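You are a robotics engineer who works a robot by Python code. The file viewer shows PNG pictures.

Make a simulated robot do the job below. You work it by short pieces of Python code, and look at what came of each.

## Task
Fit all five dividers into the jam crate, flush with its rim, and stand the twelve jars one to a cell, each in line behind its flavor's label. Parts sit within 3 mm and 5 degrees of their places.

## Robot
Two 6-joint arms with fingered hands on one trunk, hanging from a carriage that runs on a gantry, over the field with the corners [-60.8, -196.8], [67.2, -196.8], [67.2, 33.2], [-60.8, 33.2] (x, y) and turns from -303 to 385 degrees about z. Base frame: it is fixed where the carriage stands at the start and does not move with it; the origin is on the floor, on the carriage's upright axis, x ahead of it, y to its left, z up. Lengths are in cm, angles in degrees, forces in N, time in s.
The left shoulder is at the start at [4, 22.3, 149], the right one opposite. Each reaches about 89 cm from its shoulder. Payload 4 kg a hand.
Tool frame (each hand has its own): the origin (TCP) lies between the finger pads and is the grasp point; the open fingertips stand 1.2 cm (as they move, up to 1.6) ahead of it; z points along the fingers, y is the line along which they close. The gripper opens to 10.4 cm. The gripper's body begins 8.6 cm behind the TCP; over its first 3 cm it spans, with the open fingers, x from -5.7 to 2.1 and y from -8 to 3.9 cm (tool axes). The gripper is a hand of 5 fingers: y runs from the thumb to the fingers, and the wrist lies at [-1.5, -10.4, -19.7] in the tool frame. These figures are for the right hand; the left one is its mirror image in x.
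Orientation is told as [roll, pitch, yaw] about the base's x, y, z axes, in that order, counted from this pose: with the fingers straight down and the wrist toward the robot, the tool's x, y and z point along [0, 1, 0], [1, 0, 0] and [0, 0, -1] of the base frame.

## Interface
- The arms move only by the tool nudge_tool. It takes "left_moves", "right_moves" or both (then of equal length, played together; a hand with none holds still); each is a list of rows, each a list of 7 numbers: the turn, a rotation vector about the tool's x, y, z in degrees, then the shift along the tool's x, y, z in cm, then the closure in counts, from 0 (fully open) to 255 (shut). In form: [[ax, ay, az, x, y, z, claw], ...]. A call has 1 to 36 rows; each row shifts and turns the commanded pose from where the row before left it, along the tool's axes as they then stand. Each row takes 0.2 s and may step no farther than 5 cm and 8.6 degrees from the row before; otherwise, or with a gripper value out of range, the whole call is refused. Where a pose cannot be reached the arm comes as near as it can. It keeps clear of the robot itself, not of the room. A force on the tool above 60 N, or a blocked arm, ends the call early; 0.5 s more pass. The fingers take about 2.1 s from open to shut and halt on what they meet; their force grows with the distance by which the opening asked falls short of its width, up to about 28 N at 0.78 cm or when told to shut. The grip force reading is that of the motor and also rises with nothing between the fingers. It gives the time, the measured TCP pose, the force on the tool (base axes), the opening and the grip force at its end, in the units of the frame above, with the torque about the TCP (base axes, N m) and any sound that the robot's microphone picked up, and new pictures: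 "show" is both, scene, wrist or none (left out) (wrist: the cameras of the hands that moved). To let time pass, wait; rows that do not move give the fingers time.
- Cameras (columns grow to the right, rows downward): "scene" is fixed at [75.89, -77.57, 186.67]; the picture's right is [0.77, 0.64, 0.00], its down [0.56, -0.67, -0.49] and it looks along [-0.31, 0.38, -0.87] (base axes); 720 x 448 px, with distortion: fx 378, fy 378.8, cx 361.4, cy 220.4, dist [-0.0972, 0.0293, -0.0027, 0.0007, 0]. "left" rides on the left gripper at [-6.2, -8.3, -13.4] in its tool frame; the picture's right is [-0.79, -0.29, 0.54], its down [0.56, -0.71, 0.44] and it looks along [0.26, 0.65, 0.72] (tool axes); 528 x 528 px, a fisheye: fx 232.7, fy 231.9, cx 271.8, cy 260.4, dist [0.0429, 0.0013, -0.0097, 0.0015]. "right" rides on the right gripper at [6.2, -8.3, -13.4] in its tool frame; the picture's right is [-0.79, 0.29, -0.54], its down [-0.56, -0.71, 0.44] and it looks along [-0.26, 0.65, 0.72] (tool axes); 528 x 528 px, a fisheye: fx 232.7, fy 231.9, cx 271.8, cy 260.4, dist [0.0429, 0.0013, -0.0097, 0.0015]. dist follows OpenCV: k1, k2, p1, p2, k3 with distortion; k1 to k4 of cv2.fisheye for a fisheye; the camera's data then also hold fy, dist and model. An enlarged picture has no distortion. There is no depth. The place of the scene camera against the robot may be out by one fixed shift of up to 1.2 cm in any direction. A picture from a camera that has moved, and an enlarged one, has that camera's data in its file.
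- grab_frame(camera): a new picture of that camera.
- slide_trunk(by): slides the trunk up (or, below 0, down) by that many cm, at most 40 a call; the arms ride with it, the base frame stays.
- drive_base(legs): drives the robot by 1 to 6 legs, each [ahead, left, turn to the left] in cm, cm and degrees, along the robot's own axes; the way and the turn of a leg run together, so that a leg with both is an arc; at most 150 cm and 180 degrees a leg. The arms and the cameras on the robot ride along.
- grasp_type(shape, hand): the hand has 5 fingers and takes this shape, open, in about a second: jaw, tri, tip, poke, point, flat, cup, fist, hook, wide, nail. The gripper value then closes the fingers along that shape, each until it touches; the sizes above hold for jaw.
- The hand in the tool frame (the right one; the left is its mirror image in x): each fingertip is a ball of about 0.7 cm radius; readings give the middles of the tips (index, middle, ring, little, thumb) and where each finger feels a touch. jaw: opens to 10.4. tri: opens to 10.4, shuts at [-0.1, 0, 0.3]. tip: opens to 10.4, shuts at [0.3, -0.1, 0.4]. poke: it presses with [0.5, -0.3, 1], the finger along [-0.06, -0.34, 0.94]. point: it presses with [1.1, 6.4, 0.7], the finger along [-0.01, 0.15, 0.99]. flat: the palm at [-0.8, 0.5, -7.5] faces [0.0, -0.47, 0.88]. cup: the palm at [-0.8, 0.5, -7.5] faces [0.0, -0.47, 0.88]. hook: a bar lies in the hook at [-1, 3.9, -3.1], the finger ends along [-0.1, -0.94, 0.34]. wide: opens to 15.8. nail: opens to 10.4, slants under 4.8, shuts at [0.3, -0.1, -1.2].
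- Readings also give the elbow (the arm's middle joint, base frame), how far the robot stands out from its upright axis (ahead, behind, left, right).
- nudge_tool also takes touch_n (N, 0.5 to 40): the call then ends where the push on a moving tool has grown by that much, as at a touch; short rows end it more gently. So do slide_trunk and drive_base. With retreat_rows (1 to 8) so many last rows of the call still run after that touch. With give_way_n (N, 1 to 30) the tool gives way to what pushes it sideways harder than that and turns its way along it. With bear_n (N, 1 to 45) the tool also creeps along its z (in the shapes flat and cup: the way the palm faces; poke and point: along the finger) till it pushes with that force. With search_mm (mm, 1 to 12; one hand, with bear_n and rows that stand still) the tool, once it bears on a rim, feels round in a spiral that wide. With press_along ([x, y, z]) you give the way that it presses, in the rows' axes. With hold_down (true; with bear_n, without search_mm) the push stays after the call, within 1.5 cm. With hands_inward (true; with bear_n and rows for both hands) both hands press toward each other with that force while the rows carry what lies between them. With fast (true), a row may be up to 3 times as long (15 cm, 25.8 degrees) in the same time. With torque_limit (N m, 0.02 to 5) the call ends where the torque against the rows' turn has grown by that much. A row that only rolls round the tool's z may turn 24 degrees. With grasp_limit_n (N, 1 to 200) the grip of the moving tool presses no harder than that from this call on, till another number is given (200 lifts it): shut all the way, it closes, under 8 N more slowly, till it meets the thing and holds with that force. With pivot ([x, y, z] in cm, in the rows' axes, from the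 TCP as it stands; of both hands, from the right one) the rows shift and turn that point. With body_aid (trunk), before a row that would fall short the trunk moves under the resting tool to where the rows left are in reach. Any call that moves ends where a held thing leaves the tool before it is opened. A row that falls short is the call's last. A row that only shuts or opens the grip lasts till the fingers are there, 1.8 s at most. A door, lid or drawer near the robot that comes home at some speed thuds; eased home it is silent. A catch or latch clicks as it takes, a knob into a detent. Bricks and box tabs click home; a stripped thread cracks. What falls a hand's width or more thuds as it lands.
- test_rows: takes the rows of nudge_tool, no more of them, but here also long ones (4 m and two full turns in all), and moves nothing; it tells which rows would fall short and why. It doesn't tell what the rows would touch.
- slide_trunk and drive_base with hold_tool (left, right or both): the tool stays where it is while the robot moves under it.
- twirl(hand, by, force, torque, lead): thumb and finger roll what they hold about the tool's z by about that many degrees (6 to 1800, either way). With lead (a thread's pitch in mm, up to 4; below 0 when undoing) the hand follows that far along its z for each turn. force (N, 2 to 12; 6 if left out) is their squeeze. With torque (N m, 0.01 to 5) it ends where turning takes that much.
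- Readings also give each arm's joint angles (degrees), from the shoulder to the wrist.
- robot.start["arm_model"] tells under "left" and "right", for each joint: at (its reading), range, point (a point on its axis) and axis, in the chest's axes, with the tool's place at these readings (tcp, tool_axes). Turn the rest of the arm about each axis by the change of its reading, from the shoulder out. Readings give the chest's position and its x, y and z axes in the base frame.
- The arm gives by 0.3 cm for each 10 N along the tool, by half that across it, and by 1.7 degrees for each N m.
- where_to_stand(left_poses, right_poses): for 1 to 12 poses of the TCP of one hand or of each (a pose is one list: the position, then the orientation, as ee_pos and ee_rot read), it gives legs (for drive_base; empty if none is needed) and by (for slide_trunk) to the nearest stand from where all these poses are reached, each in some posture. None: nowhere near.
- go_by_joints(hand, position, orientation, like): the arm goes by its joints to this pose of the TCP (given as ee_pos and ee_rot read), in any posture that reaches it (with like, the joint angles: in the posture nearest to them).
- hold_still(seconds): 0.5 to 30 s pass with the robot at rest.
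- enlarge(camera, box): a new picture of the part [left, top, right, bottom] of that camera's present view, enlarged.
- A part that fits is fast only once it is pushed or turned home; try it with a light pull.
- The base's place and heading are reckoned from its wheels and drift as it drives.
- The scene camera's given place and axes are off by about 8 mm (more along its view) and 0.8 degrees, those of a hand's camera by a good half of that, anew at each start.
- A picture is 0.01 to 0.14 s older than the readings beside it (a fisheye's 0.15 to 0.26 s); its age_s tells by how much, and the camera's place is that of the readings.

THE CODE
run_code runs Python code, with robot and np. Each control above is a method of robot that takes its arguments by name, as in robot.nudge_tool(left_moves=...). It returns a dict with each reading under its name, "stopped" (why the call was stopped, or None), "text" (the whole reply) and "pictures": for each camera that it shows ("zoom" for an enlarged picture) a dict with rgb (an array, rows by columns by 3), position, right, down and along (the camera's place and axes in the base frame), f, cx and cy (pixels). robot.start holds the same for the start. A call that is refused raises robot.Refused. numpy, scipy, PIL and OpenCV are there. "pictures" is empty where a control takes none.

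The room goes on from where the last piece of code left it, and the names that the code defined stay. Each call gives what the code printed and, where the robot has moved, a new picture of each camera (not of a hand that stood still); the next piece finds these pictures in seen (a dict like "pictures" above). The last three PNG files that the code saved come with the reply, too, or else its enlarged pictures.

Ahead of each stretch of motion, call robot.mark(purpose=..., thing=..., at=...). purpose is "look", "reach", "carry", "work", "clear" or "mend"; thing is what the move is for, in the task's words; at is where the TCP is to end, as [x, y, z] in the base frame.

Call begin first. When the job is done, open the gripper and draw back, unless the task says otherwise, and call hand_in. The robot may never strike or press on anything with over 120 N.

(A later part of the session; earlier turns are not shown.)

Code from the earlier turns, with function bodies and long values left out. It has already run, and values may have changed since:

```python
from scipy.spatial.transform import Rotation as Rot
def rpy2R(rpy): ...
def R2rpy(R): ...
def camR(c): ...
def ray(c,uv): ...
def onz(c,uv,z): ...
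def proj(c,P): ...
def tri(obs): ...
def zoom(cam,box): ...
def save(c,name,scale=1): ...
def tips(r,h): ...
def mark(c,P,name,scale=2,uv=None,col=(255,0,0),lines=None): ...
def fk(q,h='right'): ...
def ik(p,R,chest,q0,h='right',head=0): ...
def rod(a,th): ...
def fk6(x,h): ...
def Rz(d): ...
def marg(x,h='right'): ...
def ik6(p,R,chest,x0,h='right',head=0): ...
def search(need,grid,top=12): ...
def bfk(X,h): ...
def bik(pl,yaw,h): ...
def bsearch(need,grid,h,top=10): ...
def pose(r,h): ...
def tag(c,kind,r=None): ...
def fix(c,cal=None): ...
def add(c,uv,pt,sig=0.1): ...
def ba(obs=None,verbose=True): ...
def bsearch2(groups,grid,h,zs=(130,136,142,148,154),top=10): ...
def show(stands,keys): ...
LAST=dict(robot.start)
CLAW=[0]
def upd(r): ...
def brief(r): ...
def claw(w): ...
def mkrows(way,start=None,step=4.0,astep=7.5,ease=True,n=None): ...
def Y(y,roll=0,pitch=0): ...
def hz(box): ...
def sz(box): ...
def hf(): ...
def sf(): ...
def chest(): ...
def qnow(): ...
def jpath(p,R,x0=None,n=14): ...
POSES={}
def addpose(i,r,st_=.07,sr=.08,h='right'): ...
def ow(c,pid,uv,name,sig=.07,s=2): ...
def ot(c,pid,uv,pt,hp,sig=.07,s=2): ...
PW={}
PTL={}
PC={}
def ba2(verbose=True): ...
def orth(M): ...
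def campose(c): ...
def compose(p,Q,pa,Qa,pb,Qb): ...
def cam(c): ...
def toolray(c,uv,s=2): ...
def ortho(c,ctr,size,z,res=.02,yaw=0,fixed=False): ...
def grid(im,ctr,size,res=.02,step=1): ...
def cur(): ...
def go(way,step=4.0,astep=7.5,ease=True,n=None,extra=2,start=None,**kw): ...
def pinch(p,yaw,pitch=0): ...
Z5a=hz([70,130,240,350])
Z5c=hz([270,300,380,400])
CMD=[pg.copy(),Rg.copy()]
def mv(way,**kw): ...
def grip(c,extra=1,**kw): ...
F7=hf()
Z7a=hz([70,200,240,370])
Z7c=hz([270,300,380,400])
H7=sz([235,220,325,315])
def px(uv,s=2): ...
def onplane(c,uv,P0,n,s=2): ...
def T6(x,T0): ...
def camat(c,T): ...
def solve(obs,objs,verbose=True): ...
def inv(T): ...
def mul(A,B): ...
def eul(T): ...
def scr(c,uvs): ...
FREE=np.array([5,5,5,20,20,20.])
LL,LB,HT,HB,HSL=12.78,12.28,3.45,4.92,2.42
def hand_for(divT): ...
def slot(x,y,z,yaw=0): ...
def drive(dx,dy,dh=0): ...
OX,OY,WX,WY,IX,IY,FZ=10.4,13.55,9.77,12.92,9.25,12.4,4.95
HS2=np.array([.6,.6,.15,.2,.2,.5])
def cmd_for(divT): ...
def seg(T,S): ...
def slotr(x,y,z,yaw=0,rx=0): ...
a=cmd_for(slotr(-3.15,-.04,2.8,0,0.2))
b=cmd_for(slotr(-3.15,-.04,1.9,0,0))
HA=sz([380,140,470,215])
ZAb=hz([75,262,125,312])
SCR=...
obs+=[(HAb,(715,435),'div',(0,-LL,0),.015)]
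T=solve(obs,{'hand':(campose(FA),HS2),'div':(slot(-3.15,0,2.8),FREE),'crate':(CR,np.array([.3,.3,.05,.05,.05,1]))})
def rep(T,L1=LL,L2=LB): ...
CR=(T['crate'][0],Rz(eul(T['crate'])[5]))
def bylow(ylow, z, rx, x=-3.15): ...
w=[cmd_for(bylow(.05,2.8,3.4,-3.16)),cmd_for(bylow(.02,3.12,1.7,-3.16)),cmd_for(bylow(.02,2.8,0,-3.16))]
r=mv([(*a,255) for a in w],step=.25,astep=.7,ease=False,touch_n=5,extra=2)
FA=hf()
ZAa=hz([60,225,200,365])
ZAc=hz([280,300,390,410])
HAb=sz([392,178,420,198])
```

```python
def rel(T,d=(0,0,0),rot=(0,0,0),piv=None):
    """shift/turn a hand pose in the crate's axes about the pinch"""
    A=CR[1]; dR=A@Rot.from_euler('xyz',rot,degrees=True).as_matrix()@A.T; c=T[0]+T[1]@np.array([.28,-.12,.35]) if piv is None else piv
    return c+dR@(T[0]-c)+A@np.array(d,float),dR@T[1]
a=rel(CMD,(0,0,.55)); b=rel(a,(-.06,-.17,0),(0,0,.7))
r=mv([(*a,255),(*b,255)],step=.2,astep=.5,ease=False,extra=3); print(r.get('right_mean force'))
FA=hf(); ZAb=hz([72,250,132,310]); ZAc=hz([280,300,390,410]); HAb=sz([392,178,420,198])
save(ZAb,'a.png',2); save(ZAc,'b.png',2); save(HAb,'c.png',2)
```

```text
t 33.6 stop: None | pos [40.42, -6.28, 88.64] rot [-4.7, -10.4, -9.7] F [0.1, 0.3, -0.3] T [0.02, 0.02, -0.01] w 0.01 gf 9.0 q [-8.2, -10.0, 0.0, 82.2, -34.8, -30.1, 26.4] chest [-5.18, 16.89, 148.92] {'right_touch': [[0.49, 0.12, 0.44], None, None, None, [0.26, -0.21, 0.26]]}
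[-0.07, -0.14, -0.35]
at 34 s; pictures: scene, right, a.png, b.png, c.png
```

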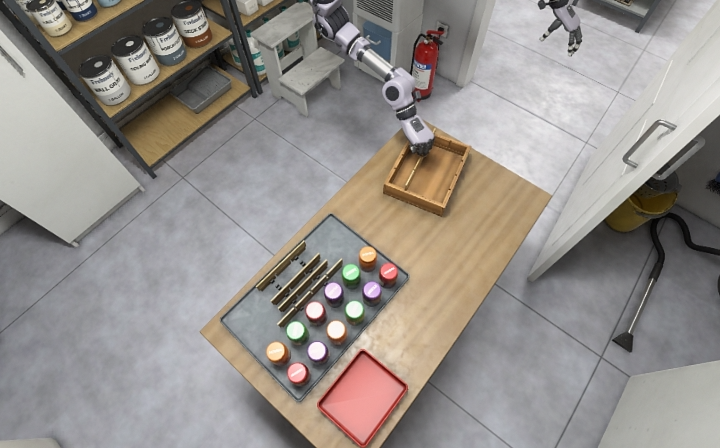

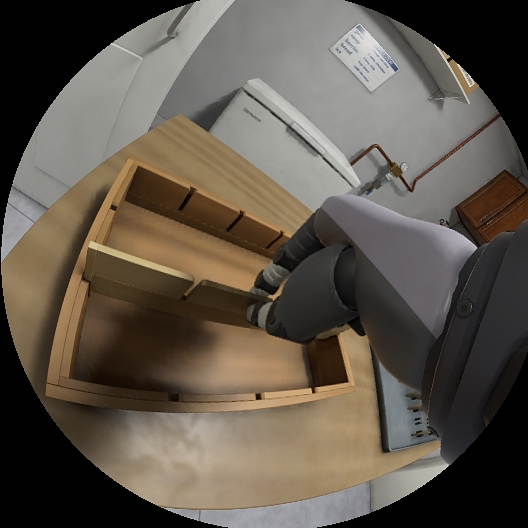

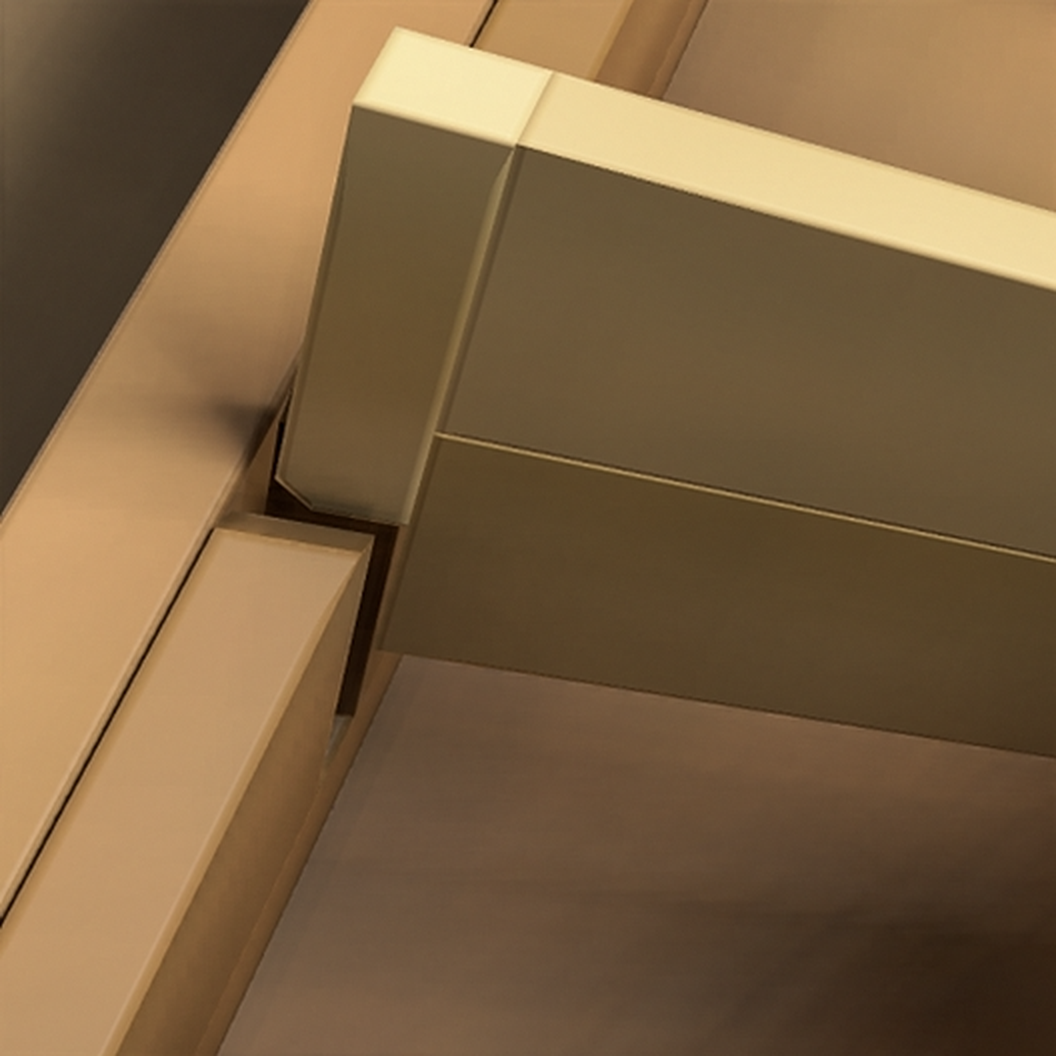

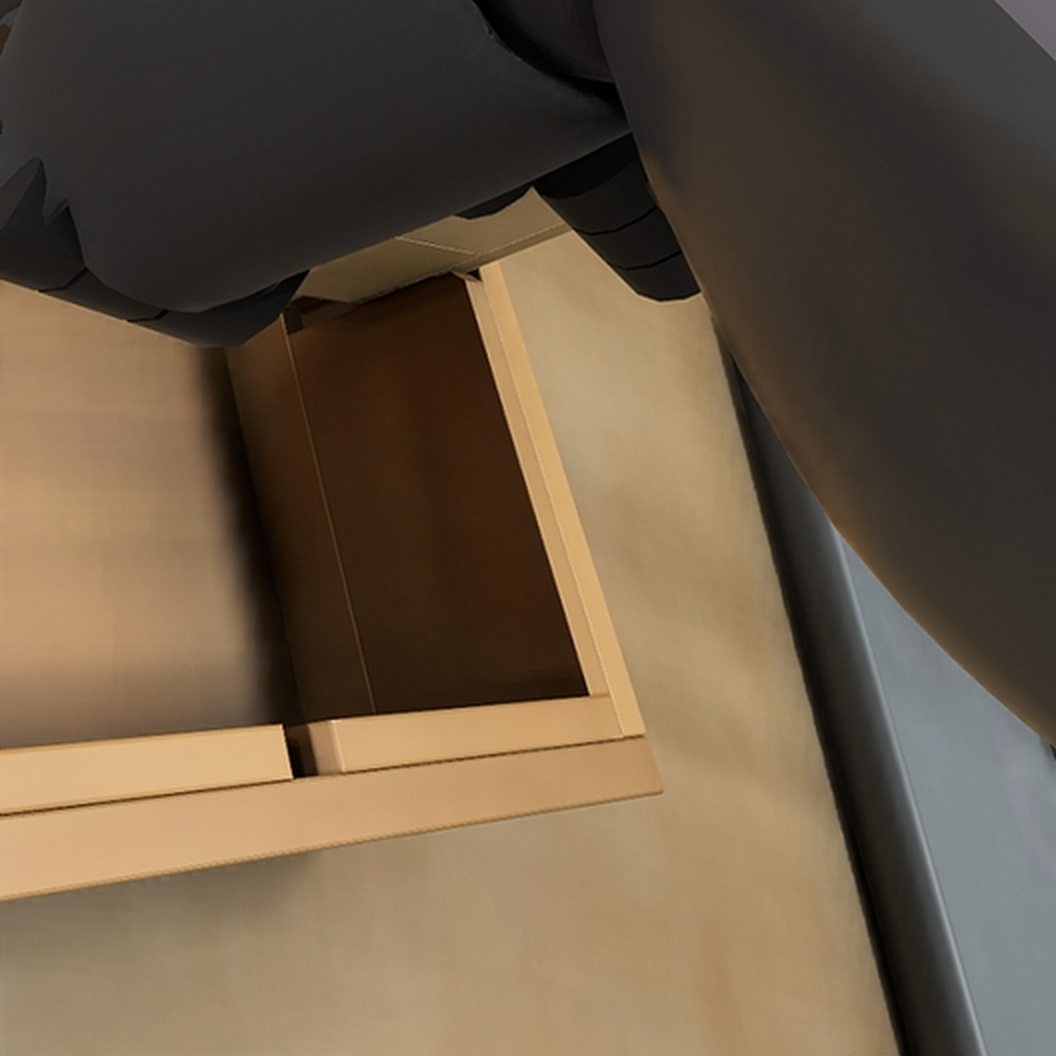

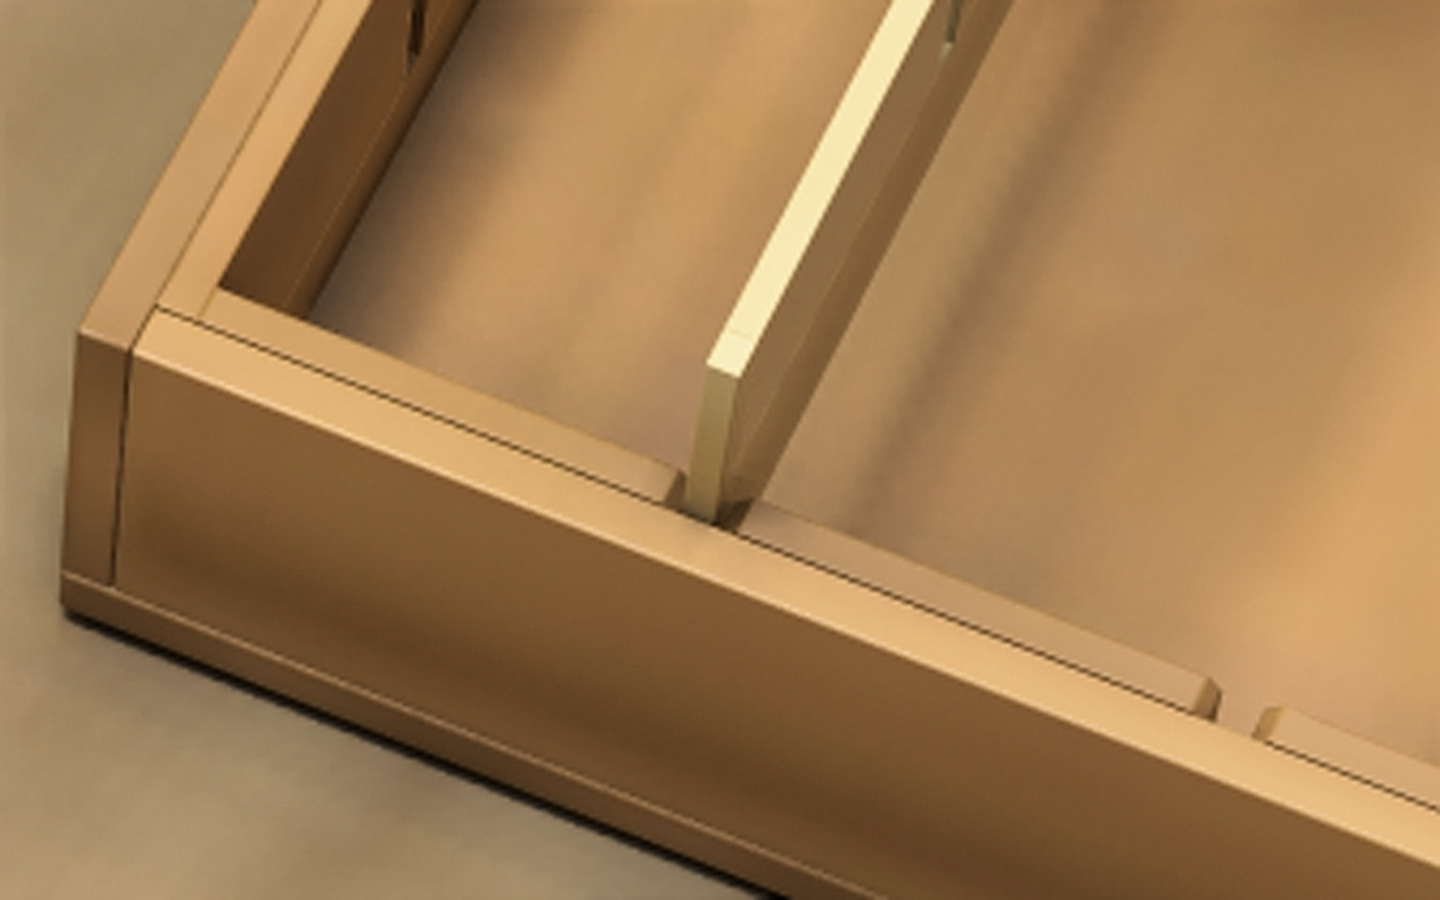

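```python
obs=[(ZAb,uv,'crate',p,.03) for uv,p in [((215,529),(-3.59,WY,0)),((356,551),(-3.59,IY,0)),((245,512),(-3.42,WY,-.17)),((373,535),(-3.42,IY,-.17)),((354,716),(-2.88,IY,-HT))]]+SCR
obs+=[(ZAc,uv,'crate',p,.07) for uv,p in [((664,793),(-OX,-OY,0)),((589,696),(-IX,-IY,0)),((620,737),(-WX,-WY,0))]]
obs+=[(ZAb,uv,'div',p,.03) for uv,p in [((353,105),(-.2,LL,0)),((396,27),(.2,LL,0)),((519,146),(-.2,LB,0)),((438,434),(-.2,LB,-HSL)),((407,526),(-.2,LB,-HT)),((380,650),(-.2,LB,-HB))]]+[(ZAc,(354,303),'div',(-.2,-LB,-HB),.07)]
obs+=[(HAb,(723,370),'div',(0,-LL,0),.015)]
T=solve(obs,{'hand':(campose(FA),HS2),'div':(slot(-3.15,0,3.2),FREE),'crate':(CR,np.array([.3,.3,.05,.05,.05,1]))})
dc=rep(T)
```

```text
res cm [0.01 0.02 0.05 0.01 0.04 0.04 0.02 0.03 0.01 0.04 0.01 0.05 0.05 0.   0.03 0.01 0.02 0.01 0.04 0.01 0.03 0.05 0.08]
hand [40.46 -6.35 88.7 ] [ -4.34 -10.79  -9.72]
div [40.8  -7.15 89.5 ] [ 1.03  0.18 13.35]
crate [43.88 -6.36 86.26] [ 0.01  0.01 13.27]
div in crate [-3.18 -0.06  3.23  1.02  0.17  0.08] tabs [-3.21 12.78  0.01] [ -3.17 -12.78  -0.45] low [-3.21 12.31 -1.47] [ -3.18 -12.25  -1.91]
at 34 s; pictures: none, as the robot has not moved
```

```python
CR=(T['crate'][0],Rz(eul(T['crate'])[5])); HD=mul(inv(T['hand']),T['div']); OFF=mul(tuple(CMD),inv(T['hand']))
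robot.mark(purpose='work',thing='long divider',at=[40.5,-6.3,85.4])
w=[cmd_for(bylow(.03,3.0,0,-3.18)),cmd_for(bylow(.03,-.1,0,-3.17))]
r=mv([(*a,255) for a in w],step=.35,astep=.7,ease=False,touch_n=4,extra=2); print(r.get('right_mean force'))
FA=hf(); ZAb=hz([65,250,145,330]); ZAc=hz([280,300,390,410]); HAb=sz([392,178,420,198])
save(ZAb,'a.png',2); save(ZAc,'b.png',2); save(HAb,'c.png',2)
```

```text
t 36.4 stop: None | pos [40.37, -6.21, 85.32] rot [-5.6, -10.7, -9.6] F [0.3, 0.1, 3.0] T [0.01, -0.04, 0.0] w 0.01 gf 9.0 q [-6.5, -8.6, 0.0, 72.3, -45.5, -23.8, 39.0] chest [-5.18, 16.89, 148.92] {'right_touch': [[0.38, 0.07, 0.34], None, None, None, [0.04, -0.22, 0.31]]}
[-0.36, 0.13, 2.06]
at 36 s; pictures: scene, right, a.png, b.png, c.png
```

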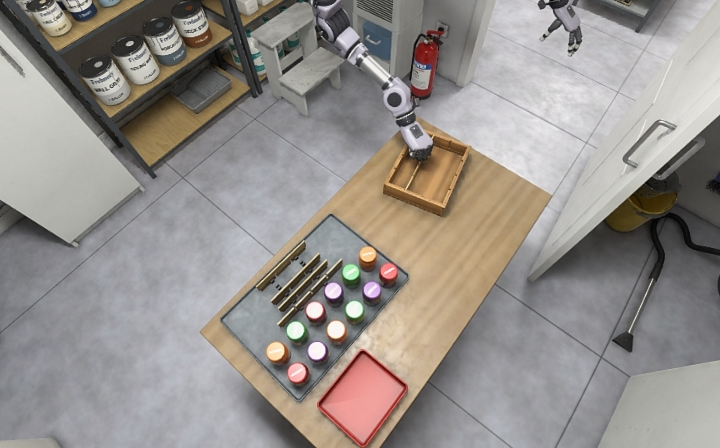

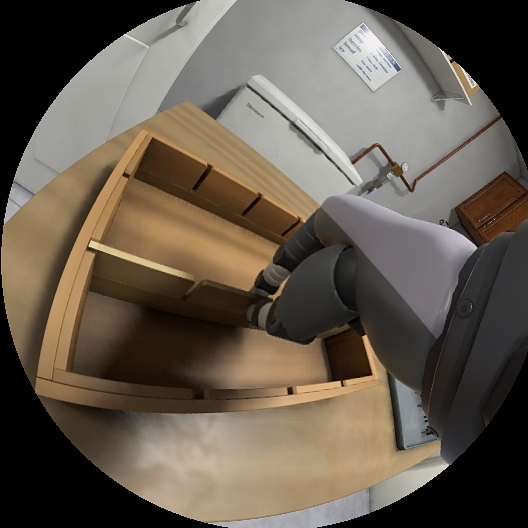

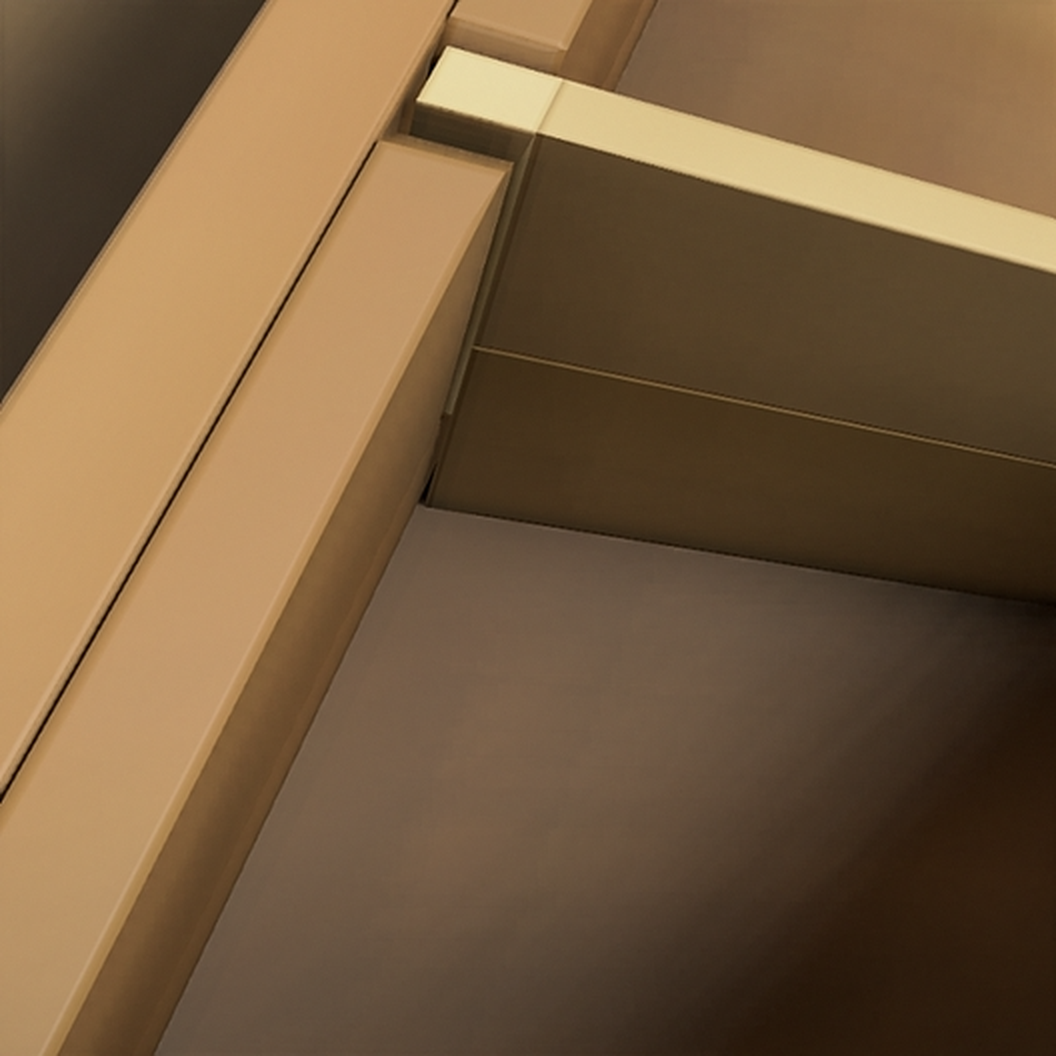

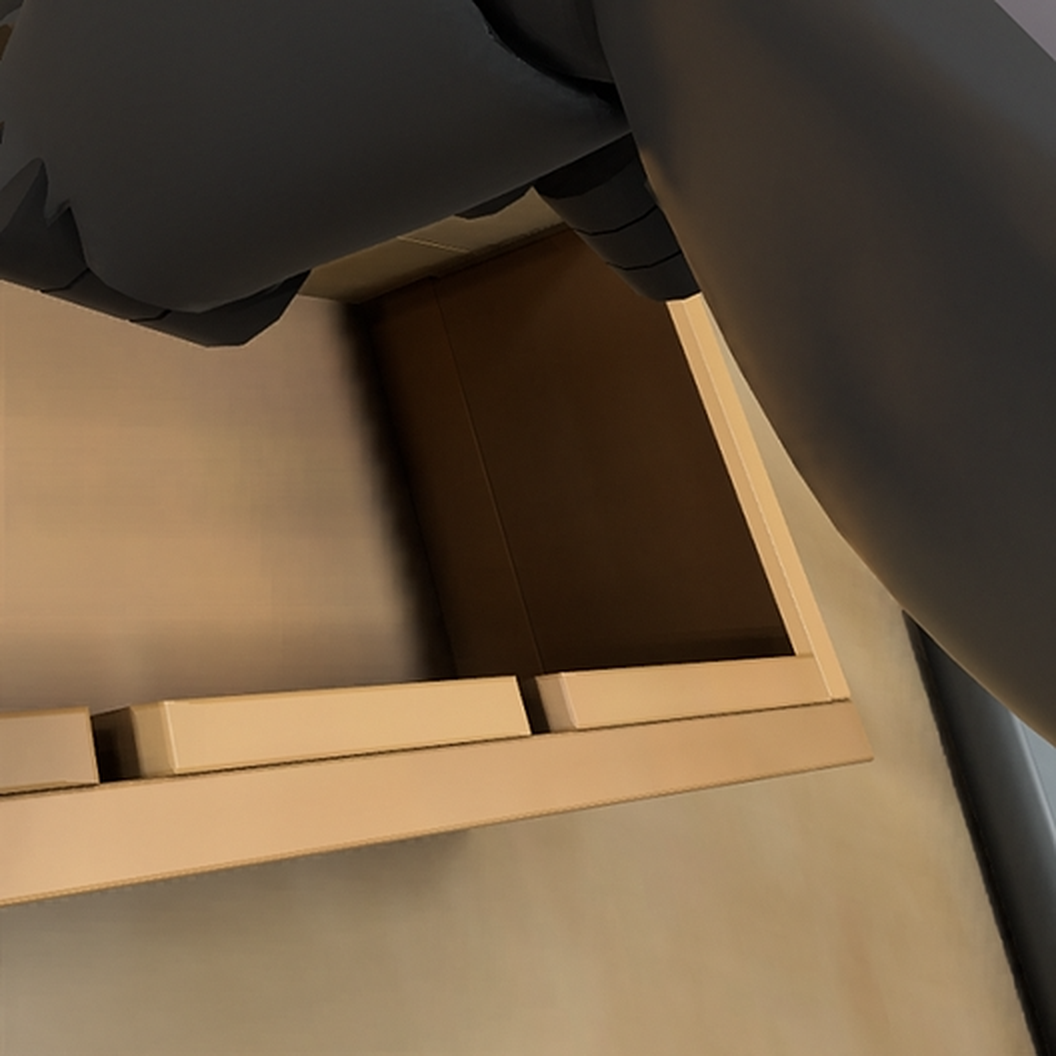

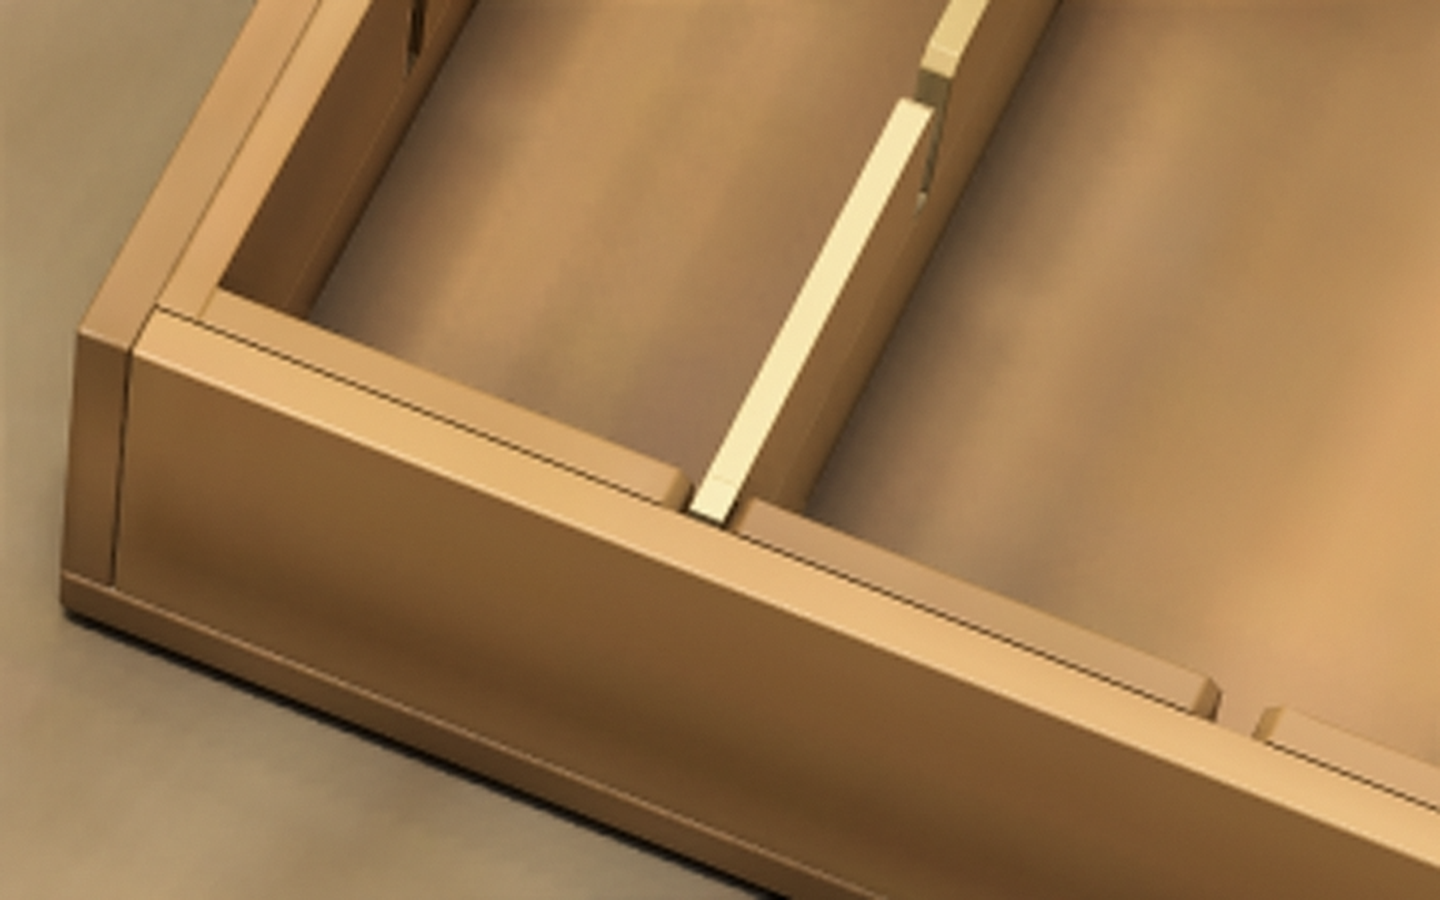

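```python
# divider pose in the hand where the pinch is at rest (measured)
Rrel=Y(-12.37,1.57,-6.16).T@Rot.from_euler('xyz',[1.31,-.18,12.06],degrees=True).as_matrix()
PINC=np.array([.28,-.14,.35])
def tipgrasp(c,yaw,along=.95,depth=.85):
    Rd=Rz(yaw); R=Rd@Rrel.T; return np.array(c,float)+Rd@[0,along,-depth]-R@PINC,R
c5=(PW['d5m']+PW['d5p'])/2; c5[2]=85.78; u5=PW['d5p']-PW['d5m']; y5=np.degrees(np.arctan2(-u5[0],u5[1]))
g5=tipgrasp(c5,y5); print(g5[0],R2rpy(g5[1]))
robot.mark(purpose='clear',thing='long divider',at=[40.4,-6.2,89])
r=grip(claw(1.3),extra=0)
robot.mark(purpose='reach',thing='long divider',at=list(g5[0]))
r=mv([(CMD[0]+[0,0,3.5],CMD[1],claw(1.3)),(CMD[0]+[1,-3,6.5],CMD[1],claw(1.3)),(np.r_[g5[0][:2]+[3,38.3],93],g5[1],claw(1.3))],extra=0)
r=drive(-3,-38)
r=mv([(g5[0]+[0,0,4.6],g5[1],claw(1.3))],step=2,extra=3); print(r['right_fingertips'])
FB=hf(); ZBa=hz([80,190,260,370]); ZBt=hz([205,235,325,355]); HB_=sz([265,235,365,320])
mark(cam(ZBa),[PW['d5p'],PW['s51'],PW['s52'],PW['d4p'],PW['d3p']],'a.png'); mark(cam(ZBt),tips(LAST,'right'),'b.png',lines=[(PW['d5m'],PW['d5p'])]); mark(cam(HB_),[LAST['right_ee_pos']+rpy2R(LAST['right_ee_rot'])@PTL['scr%d'%j] for j in range(4)],'c.png')
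```

```text
[ 42.56 -62.1   85.29] [  0.29  -6.54 -26.73]
t 38.3 stop: None | pos [40.35, -6.24, 85.35] rot [-5.6, -10.6, -9.6] F [-0.4, -0.4, 0.3] T [0.0, 0.03, 0.01] w 1.43 gf 0.1 q [-6.5, -8.6, 0.0, 72.1, -45.6, -23.7, 39.1] chest [-5.18, 16.89, 148.92] {}
t 40.2 stop: None | pos [45.61, -23.59, 92.93] rot [0.3, -6.4, -26.9] F [-0.5, 0.1, 0.4] T [-0.01, -0.03, -0.01] w 1.42 gf 0.0 q [2.1, 11.2, 0.0, 80.9, -12.9, -45.2, 36.4] chest [-5.0, 16.83, 149.11] {}
t 42.8 stop: None | pos [42.73, -61.49, 92.82] rot [0.1, -6.7, -26.7] F [0.0, -0.2, -0.9] T [0.01, 0.02, -0.02] w 1.42 gf 0.0 q [2.1, 11.1, 0.0, 81.0, -13.1, -45.1, 36.5] chest [-8.05, -21.09, 148.95] {}
cmd [ 42.57 -61.66  92.85] [  0.29  -6.55 -26.64]
t 43.9 stop: None | pos [42.53, -62.07, 89.88] rot [0.1, -6.7, -26.7] F [1.1, 0.1, 0.5] T [0.01, -0.03, 0.01] w 1.42 gf 0.0 q [3.1, 10.8, 0.0, 73.8, -15.0, -39.1, 38.5] chest [-8.05, -21.14, 148.95] {}
[[0.68, 1.26, 0.38], [-0.96, -0.43, -4.63], [-2.6, -0.68, -5.58], [-4.24, -0.91, -6.17], [0.05, -1.36, 0.24]]
at 44 s; pictures: scene, right, left, a.png, b.png, c.png
```

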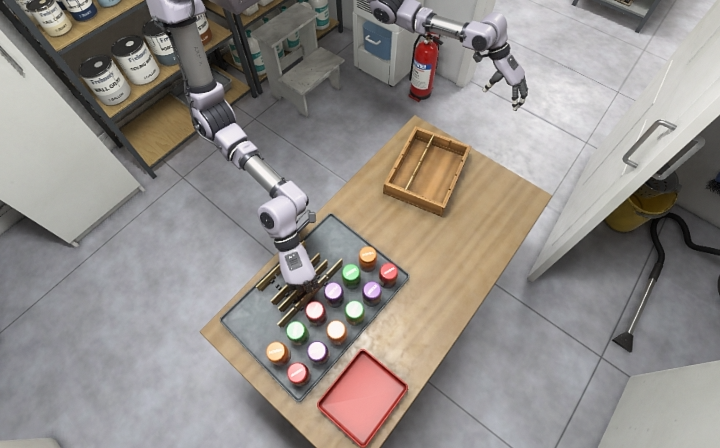

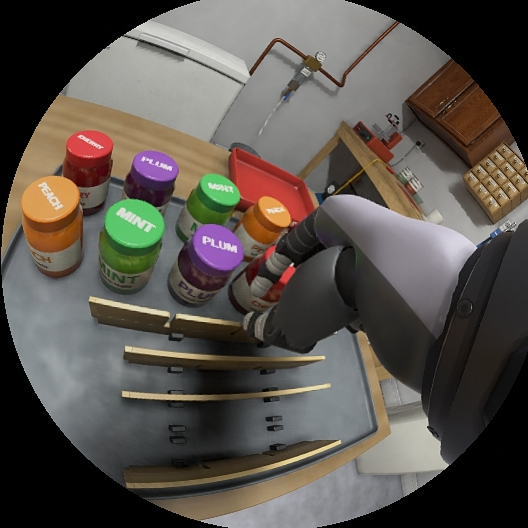

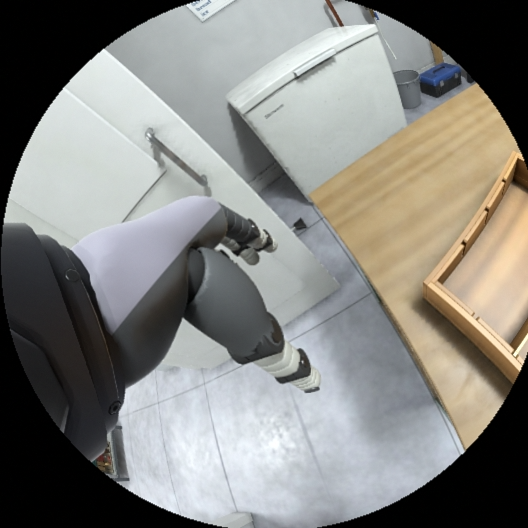

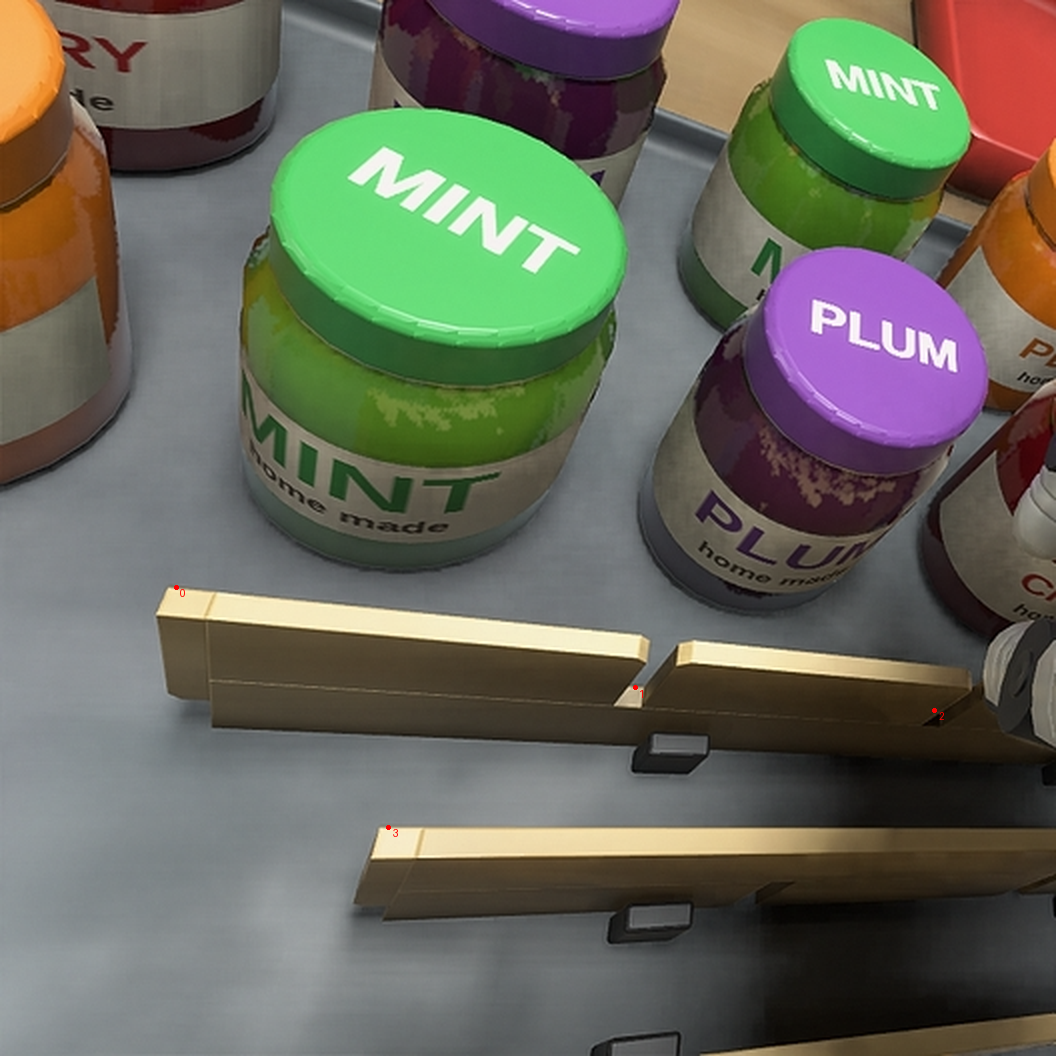

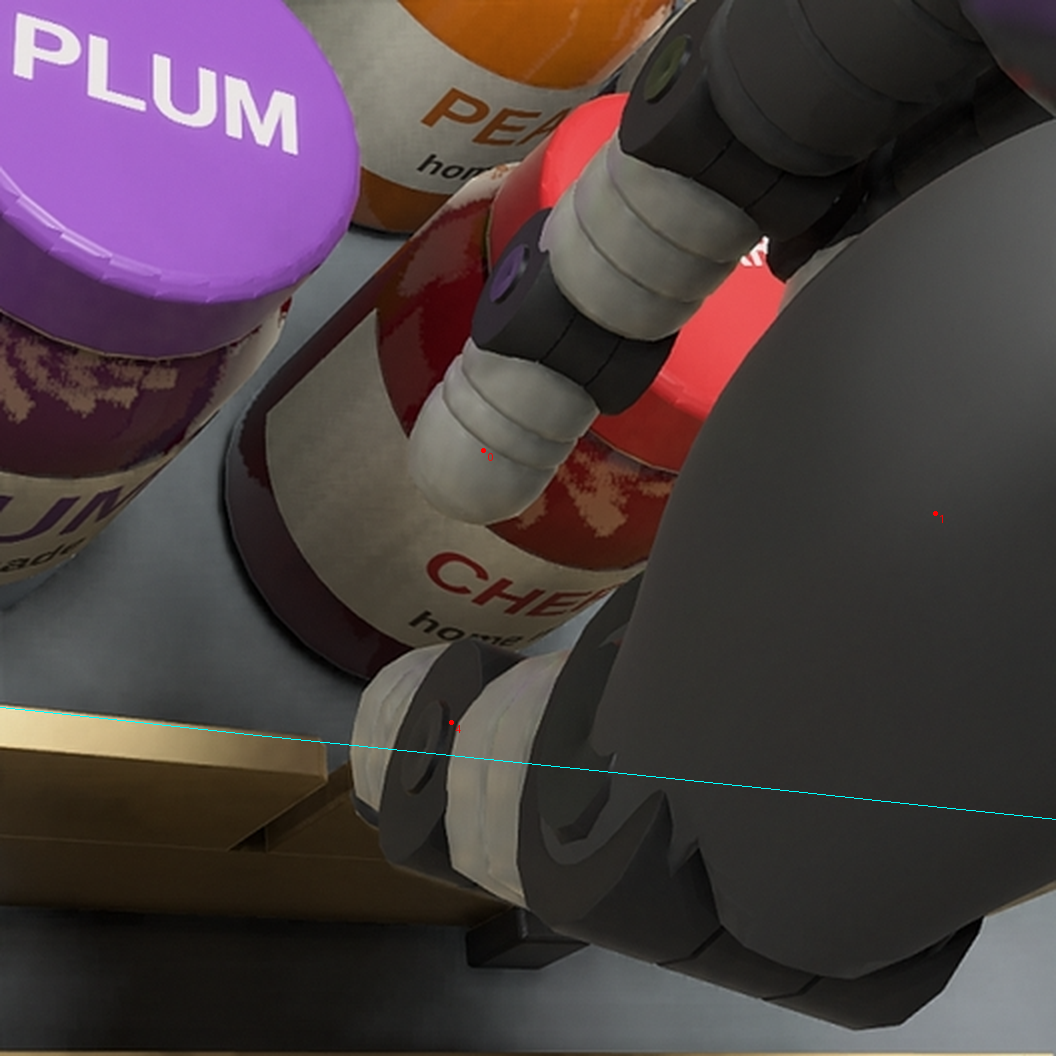

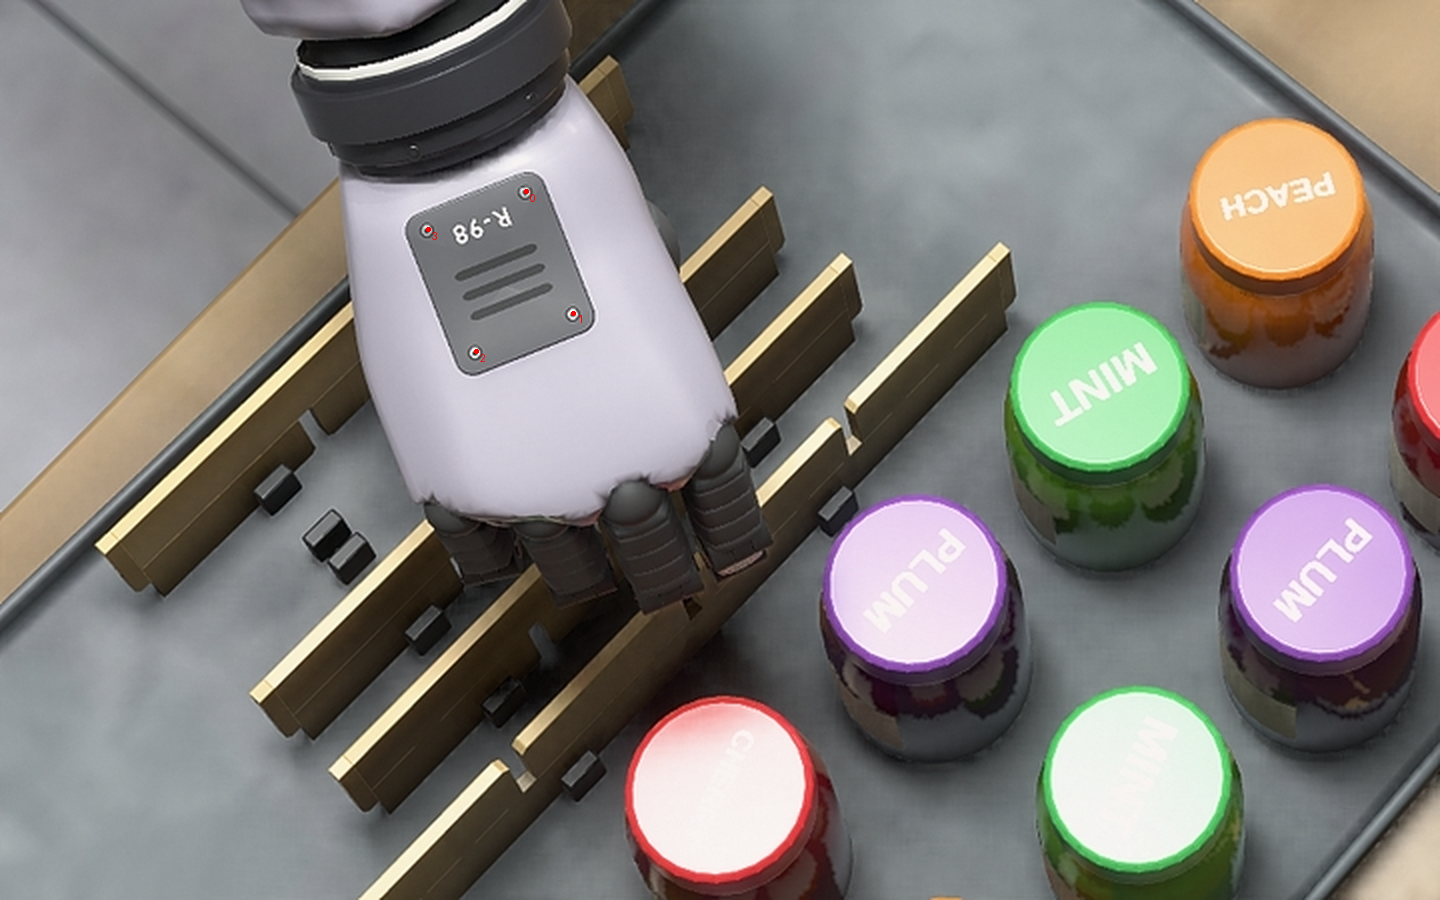

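```python
for n,uv in dict(d1p=(517,854),d2p=(352,610),d3p=(652,532),d4p=(696,425),d5p=(581,269),s21=(765,773)).items(): ow(Z5a,'5',uv,n)
ow(Z5c,'5',(801,525),'d1m')
POSES['7']=(*campose(F7),.07,.07)
for n,uv in (('d5p',(534,197)),('d4p',(641,346)),('d1p',(474,778)),('s51',(793,340)),('s52',(1002,403))): ow(Z7a,'7',uv,n)
ow(Z7c,'7',(290,632),'d1m')
for j,uv in enumerate([(597.5,67.5),(651.5,173.5),(565.5,215),(511,108.5)]): ot(H7,None,uv,'scr%d'%j,'7',.02)
POSES['B']=(*campose(FB),.15,.12)
for n,uv in (('d5p',(163,600)),('d4p',(375,843)),('s51',(631,698))): ow(ZBa,'B',uv,n)
ow(ZBt,'B',(252,843),'s52',.1)
for j,uv in enumerate([(525,192.5),(572.5,314),(475,353),(427,230.5)]): ot(HB_,None,uv,'scr%d'%j,'B',.02)
ot(ZBt,'B',(477,457),np.array(LAST['right_fingertips'][0]),'B',.3)
ba2()
for k in ('d5m','d5p','d4m','d4p','d3m','d3p','d1m','d1p'): print(k,PW[k])
print(PTL)
```

```text
scene [-0.25 -1.06  0.71 -0.93  0.26 -0.24] +- [0.38 0.38 0.38 0.2  0.23 0.15]
left [ 0. -0. -0. -0. -0. -0.] +- [0.45 0.45 0.45 0.5  0.5  0.5 ]
right [-0.6   0.04 -0.71  0.26  0.25  0.01] +- [0.08 0.1  0.11 0.23 0.18 0.15]
{'s': array([ 0.19,  0.03, -0.  , -0.07,  0.04, -0.02]), '1': array([ 0.09,  0.13, -0.03,  0.01,  0.04,  0.13]), '2': array([-0.15, -0.21,  0.06,  0.12,  0.12,  0.06]), '2s': array([-0.09,  0.02,  0.05, -0.  , -0.04,  0.01]), '3': array([ 0.  ,  0.02, -0.03, -0.03,  0.  , -0.01]), 'sl': array([ 0.04,  0.03,  0.03, -0.  , -0.  ,  0.  ]), '4': array([-0.09, -0.01,  0.01,  0.02, -0.01,  0.01]), '5': array([ 0.13,  0.02, -0.04,  0.01,  0.02, -0.04]), '7': array([ 0.02, -0.04,  0.05,  0.02, -0.02, -0.03]), 'B': array([ 0.14, -0.09, -0.06,  0.03, -0.06,  0.06])}
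rms 0.099 worst [('d1m', 'right', 's', 0.33), ('d5m', 'scene', None, 0.05), ('tip', 'right', 's', 0.75), ('d4m', 'right', 's', 0.28), ('s52', 'right', 'B', 0.14), ('cDb', 'scene', None, 0.05)]
d5m [ 41.95 -75.47  85.59]
d5p [ 43.   -49.92  85.67]
d4m [ 38.98 -72.25  85.69]
d4p [ 39.77 -52.96  85.72]
d3m [ 35.9  -72.18  85.66]
d3p [ 36.68 -52.86  85.75]
d1m [ 29.75 -71.91  85.72]
d1p [ 30.48 -52.62  85.79]
{'scr0': array([ -0.56,  -2.3 , -13.41]), 'scr1': array([ -0.58,   0.16, -11.56]), 'scr2': array([ -2.99,   0.11, -11.54]), 'scr3': array([ -2.97,  -2.37, -13.36])}
at 44 s; pictures: none, as the robot has not moved
```

```python
c5=(PW['d5m']+PW['d5p'])/2; u5=PW['d5p']-PW['d5m']; y5=np.degrees(np.arctan2(-u5[0],u5[1]))
Th=(POSES['B'][0]+PC['B'][:3],POSES['B'][1]); OFF=(CMD[0]-Th[0],np.eye(3)); print(OFF[0])
g=mul(OFF,tipgrasp(c5,y5)); print(g[0])
r=mv([(g[0]+[0,0,2.5],g[1],CLAW[0]),(g[0],g[1],CLAW[0])],step=1.0,touch_n=3,extra=1)
if r['stopped'] is None:
    r=grip(255,extra=2,grasp_limit_n=10); print(r['right_fingertips'],r.get('right_mean force'))
ZCt=hz([190,220,330,360]); save(ZCt,'a.png',2)
```

```text
[ 0.03 -0.15  0.05]
[ 42.51 -62.19  85.2 ]
t 46.2 stop: None | pos [42.56, -62.05, 85.29] rot [0.1, -6.6, -26.7] F [-0.3, 0.8, 0.1] T [-0.03, -0.03, -0.04] w 1.42 gf 0.1 q [6.6, 9.8, 0.0, 59.5, -20.9, -28.7, 44.2] chest [-8.05, -21.14, 148.95] {}
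t 47.8 stop: None | pos [42.53, -62.06, 85.28] rot [0.1, -6.6, -26.7] F [-0.4, 0.5, 0.6] T [0.02, -0.04, 0.0] w 0.17 gf 10.2 q [6.5, 9.8, 0.0, 59.5, -21.0, -28.7, 44.3] chest [-8.05, -21.14, 148.95] {'right_touch': [[0.38, 0.09, 0.22], None, None, None, [0.24, -0.21, 0.3]]}
[[0.62, 0.51, 0.38], [-1.03, -0.46, -5.31], [-2.66, -0.73, -6.06], [-4.23, -0.85, -6.61], [-0.12, -0.76, 0.22]] [-0.28, -0.19, 0.41]
at 48 s; pictures: scene, right, a.png
```

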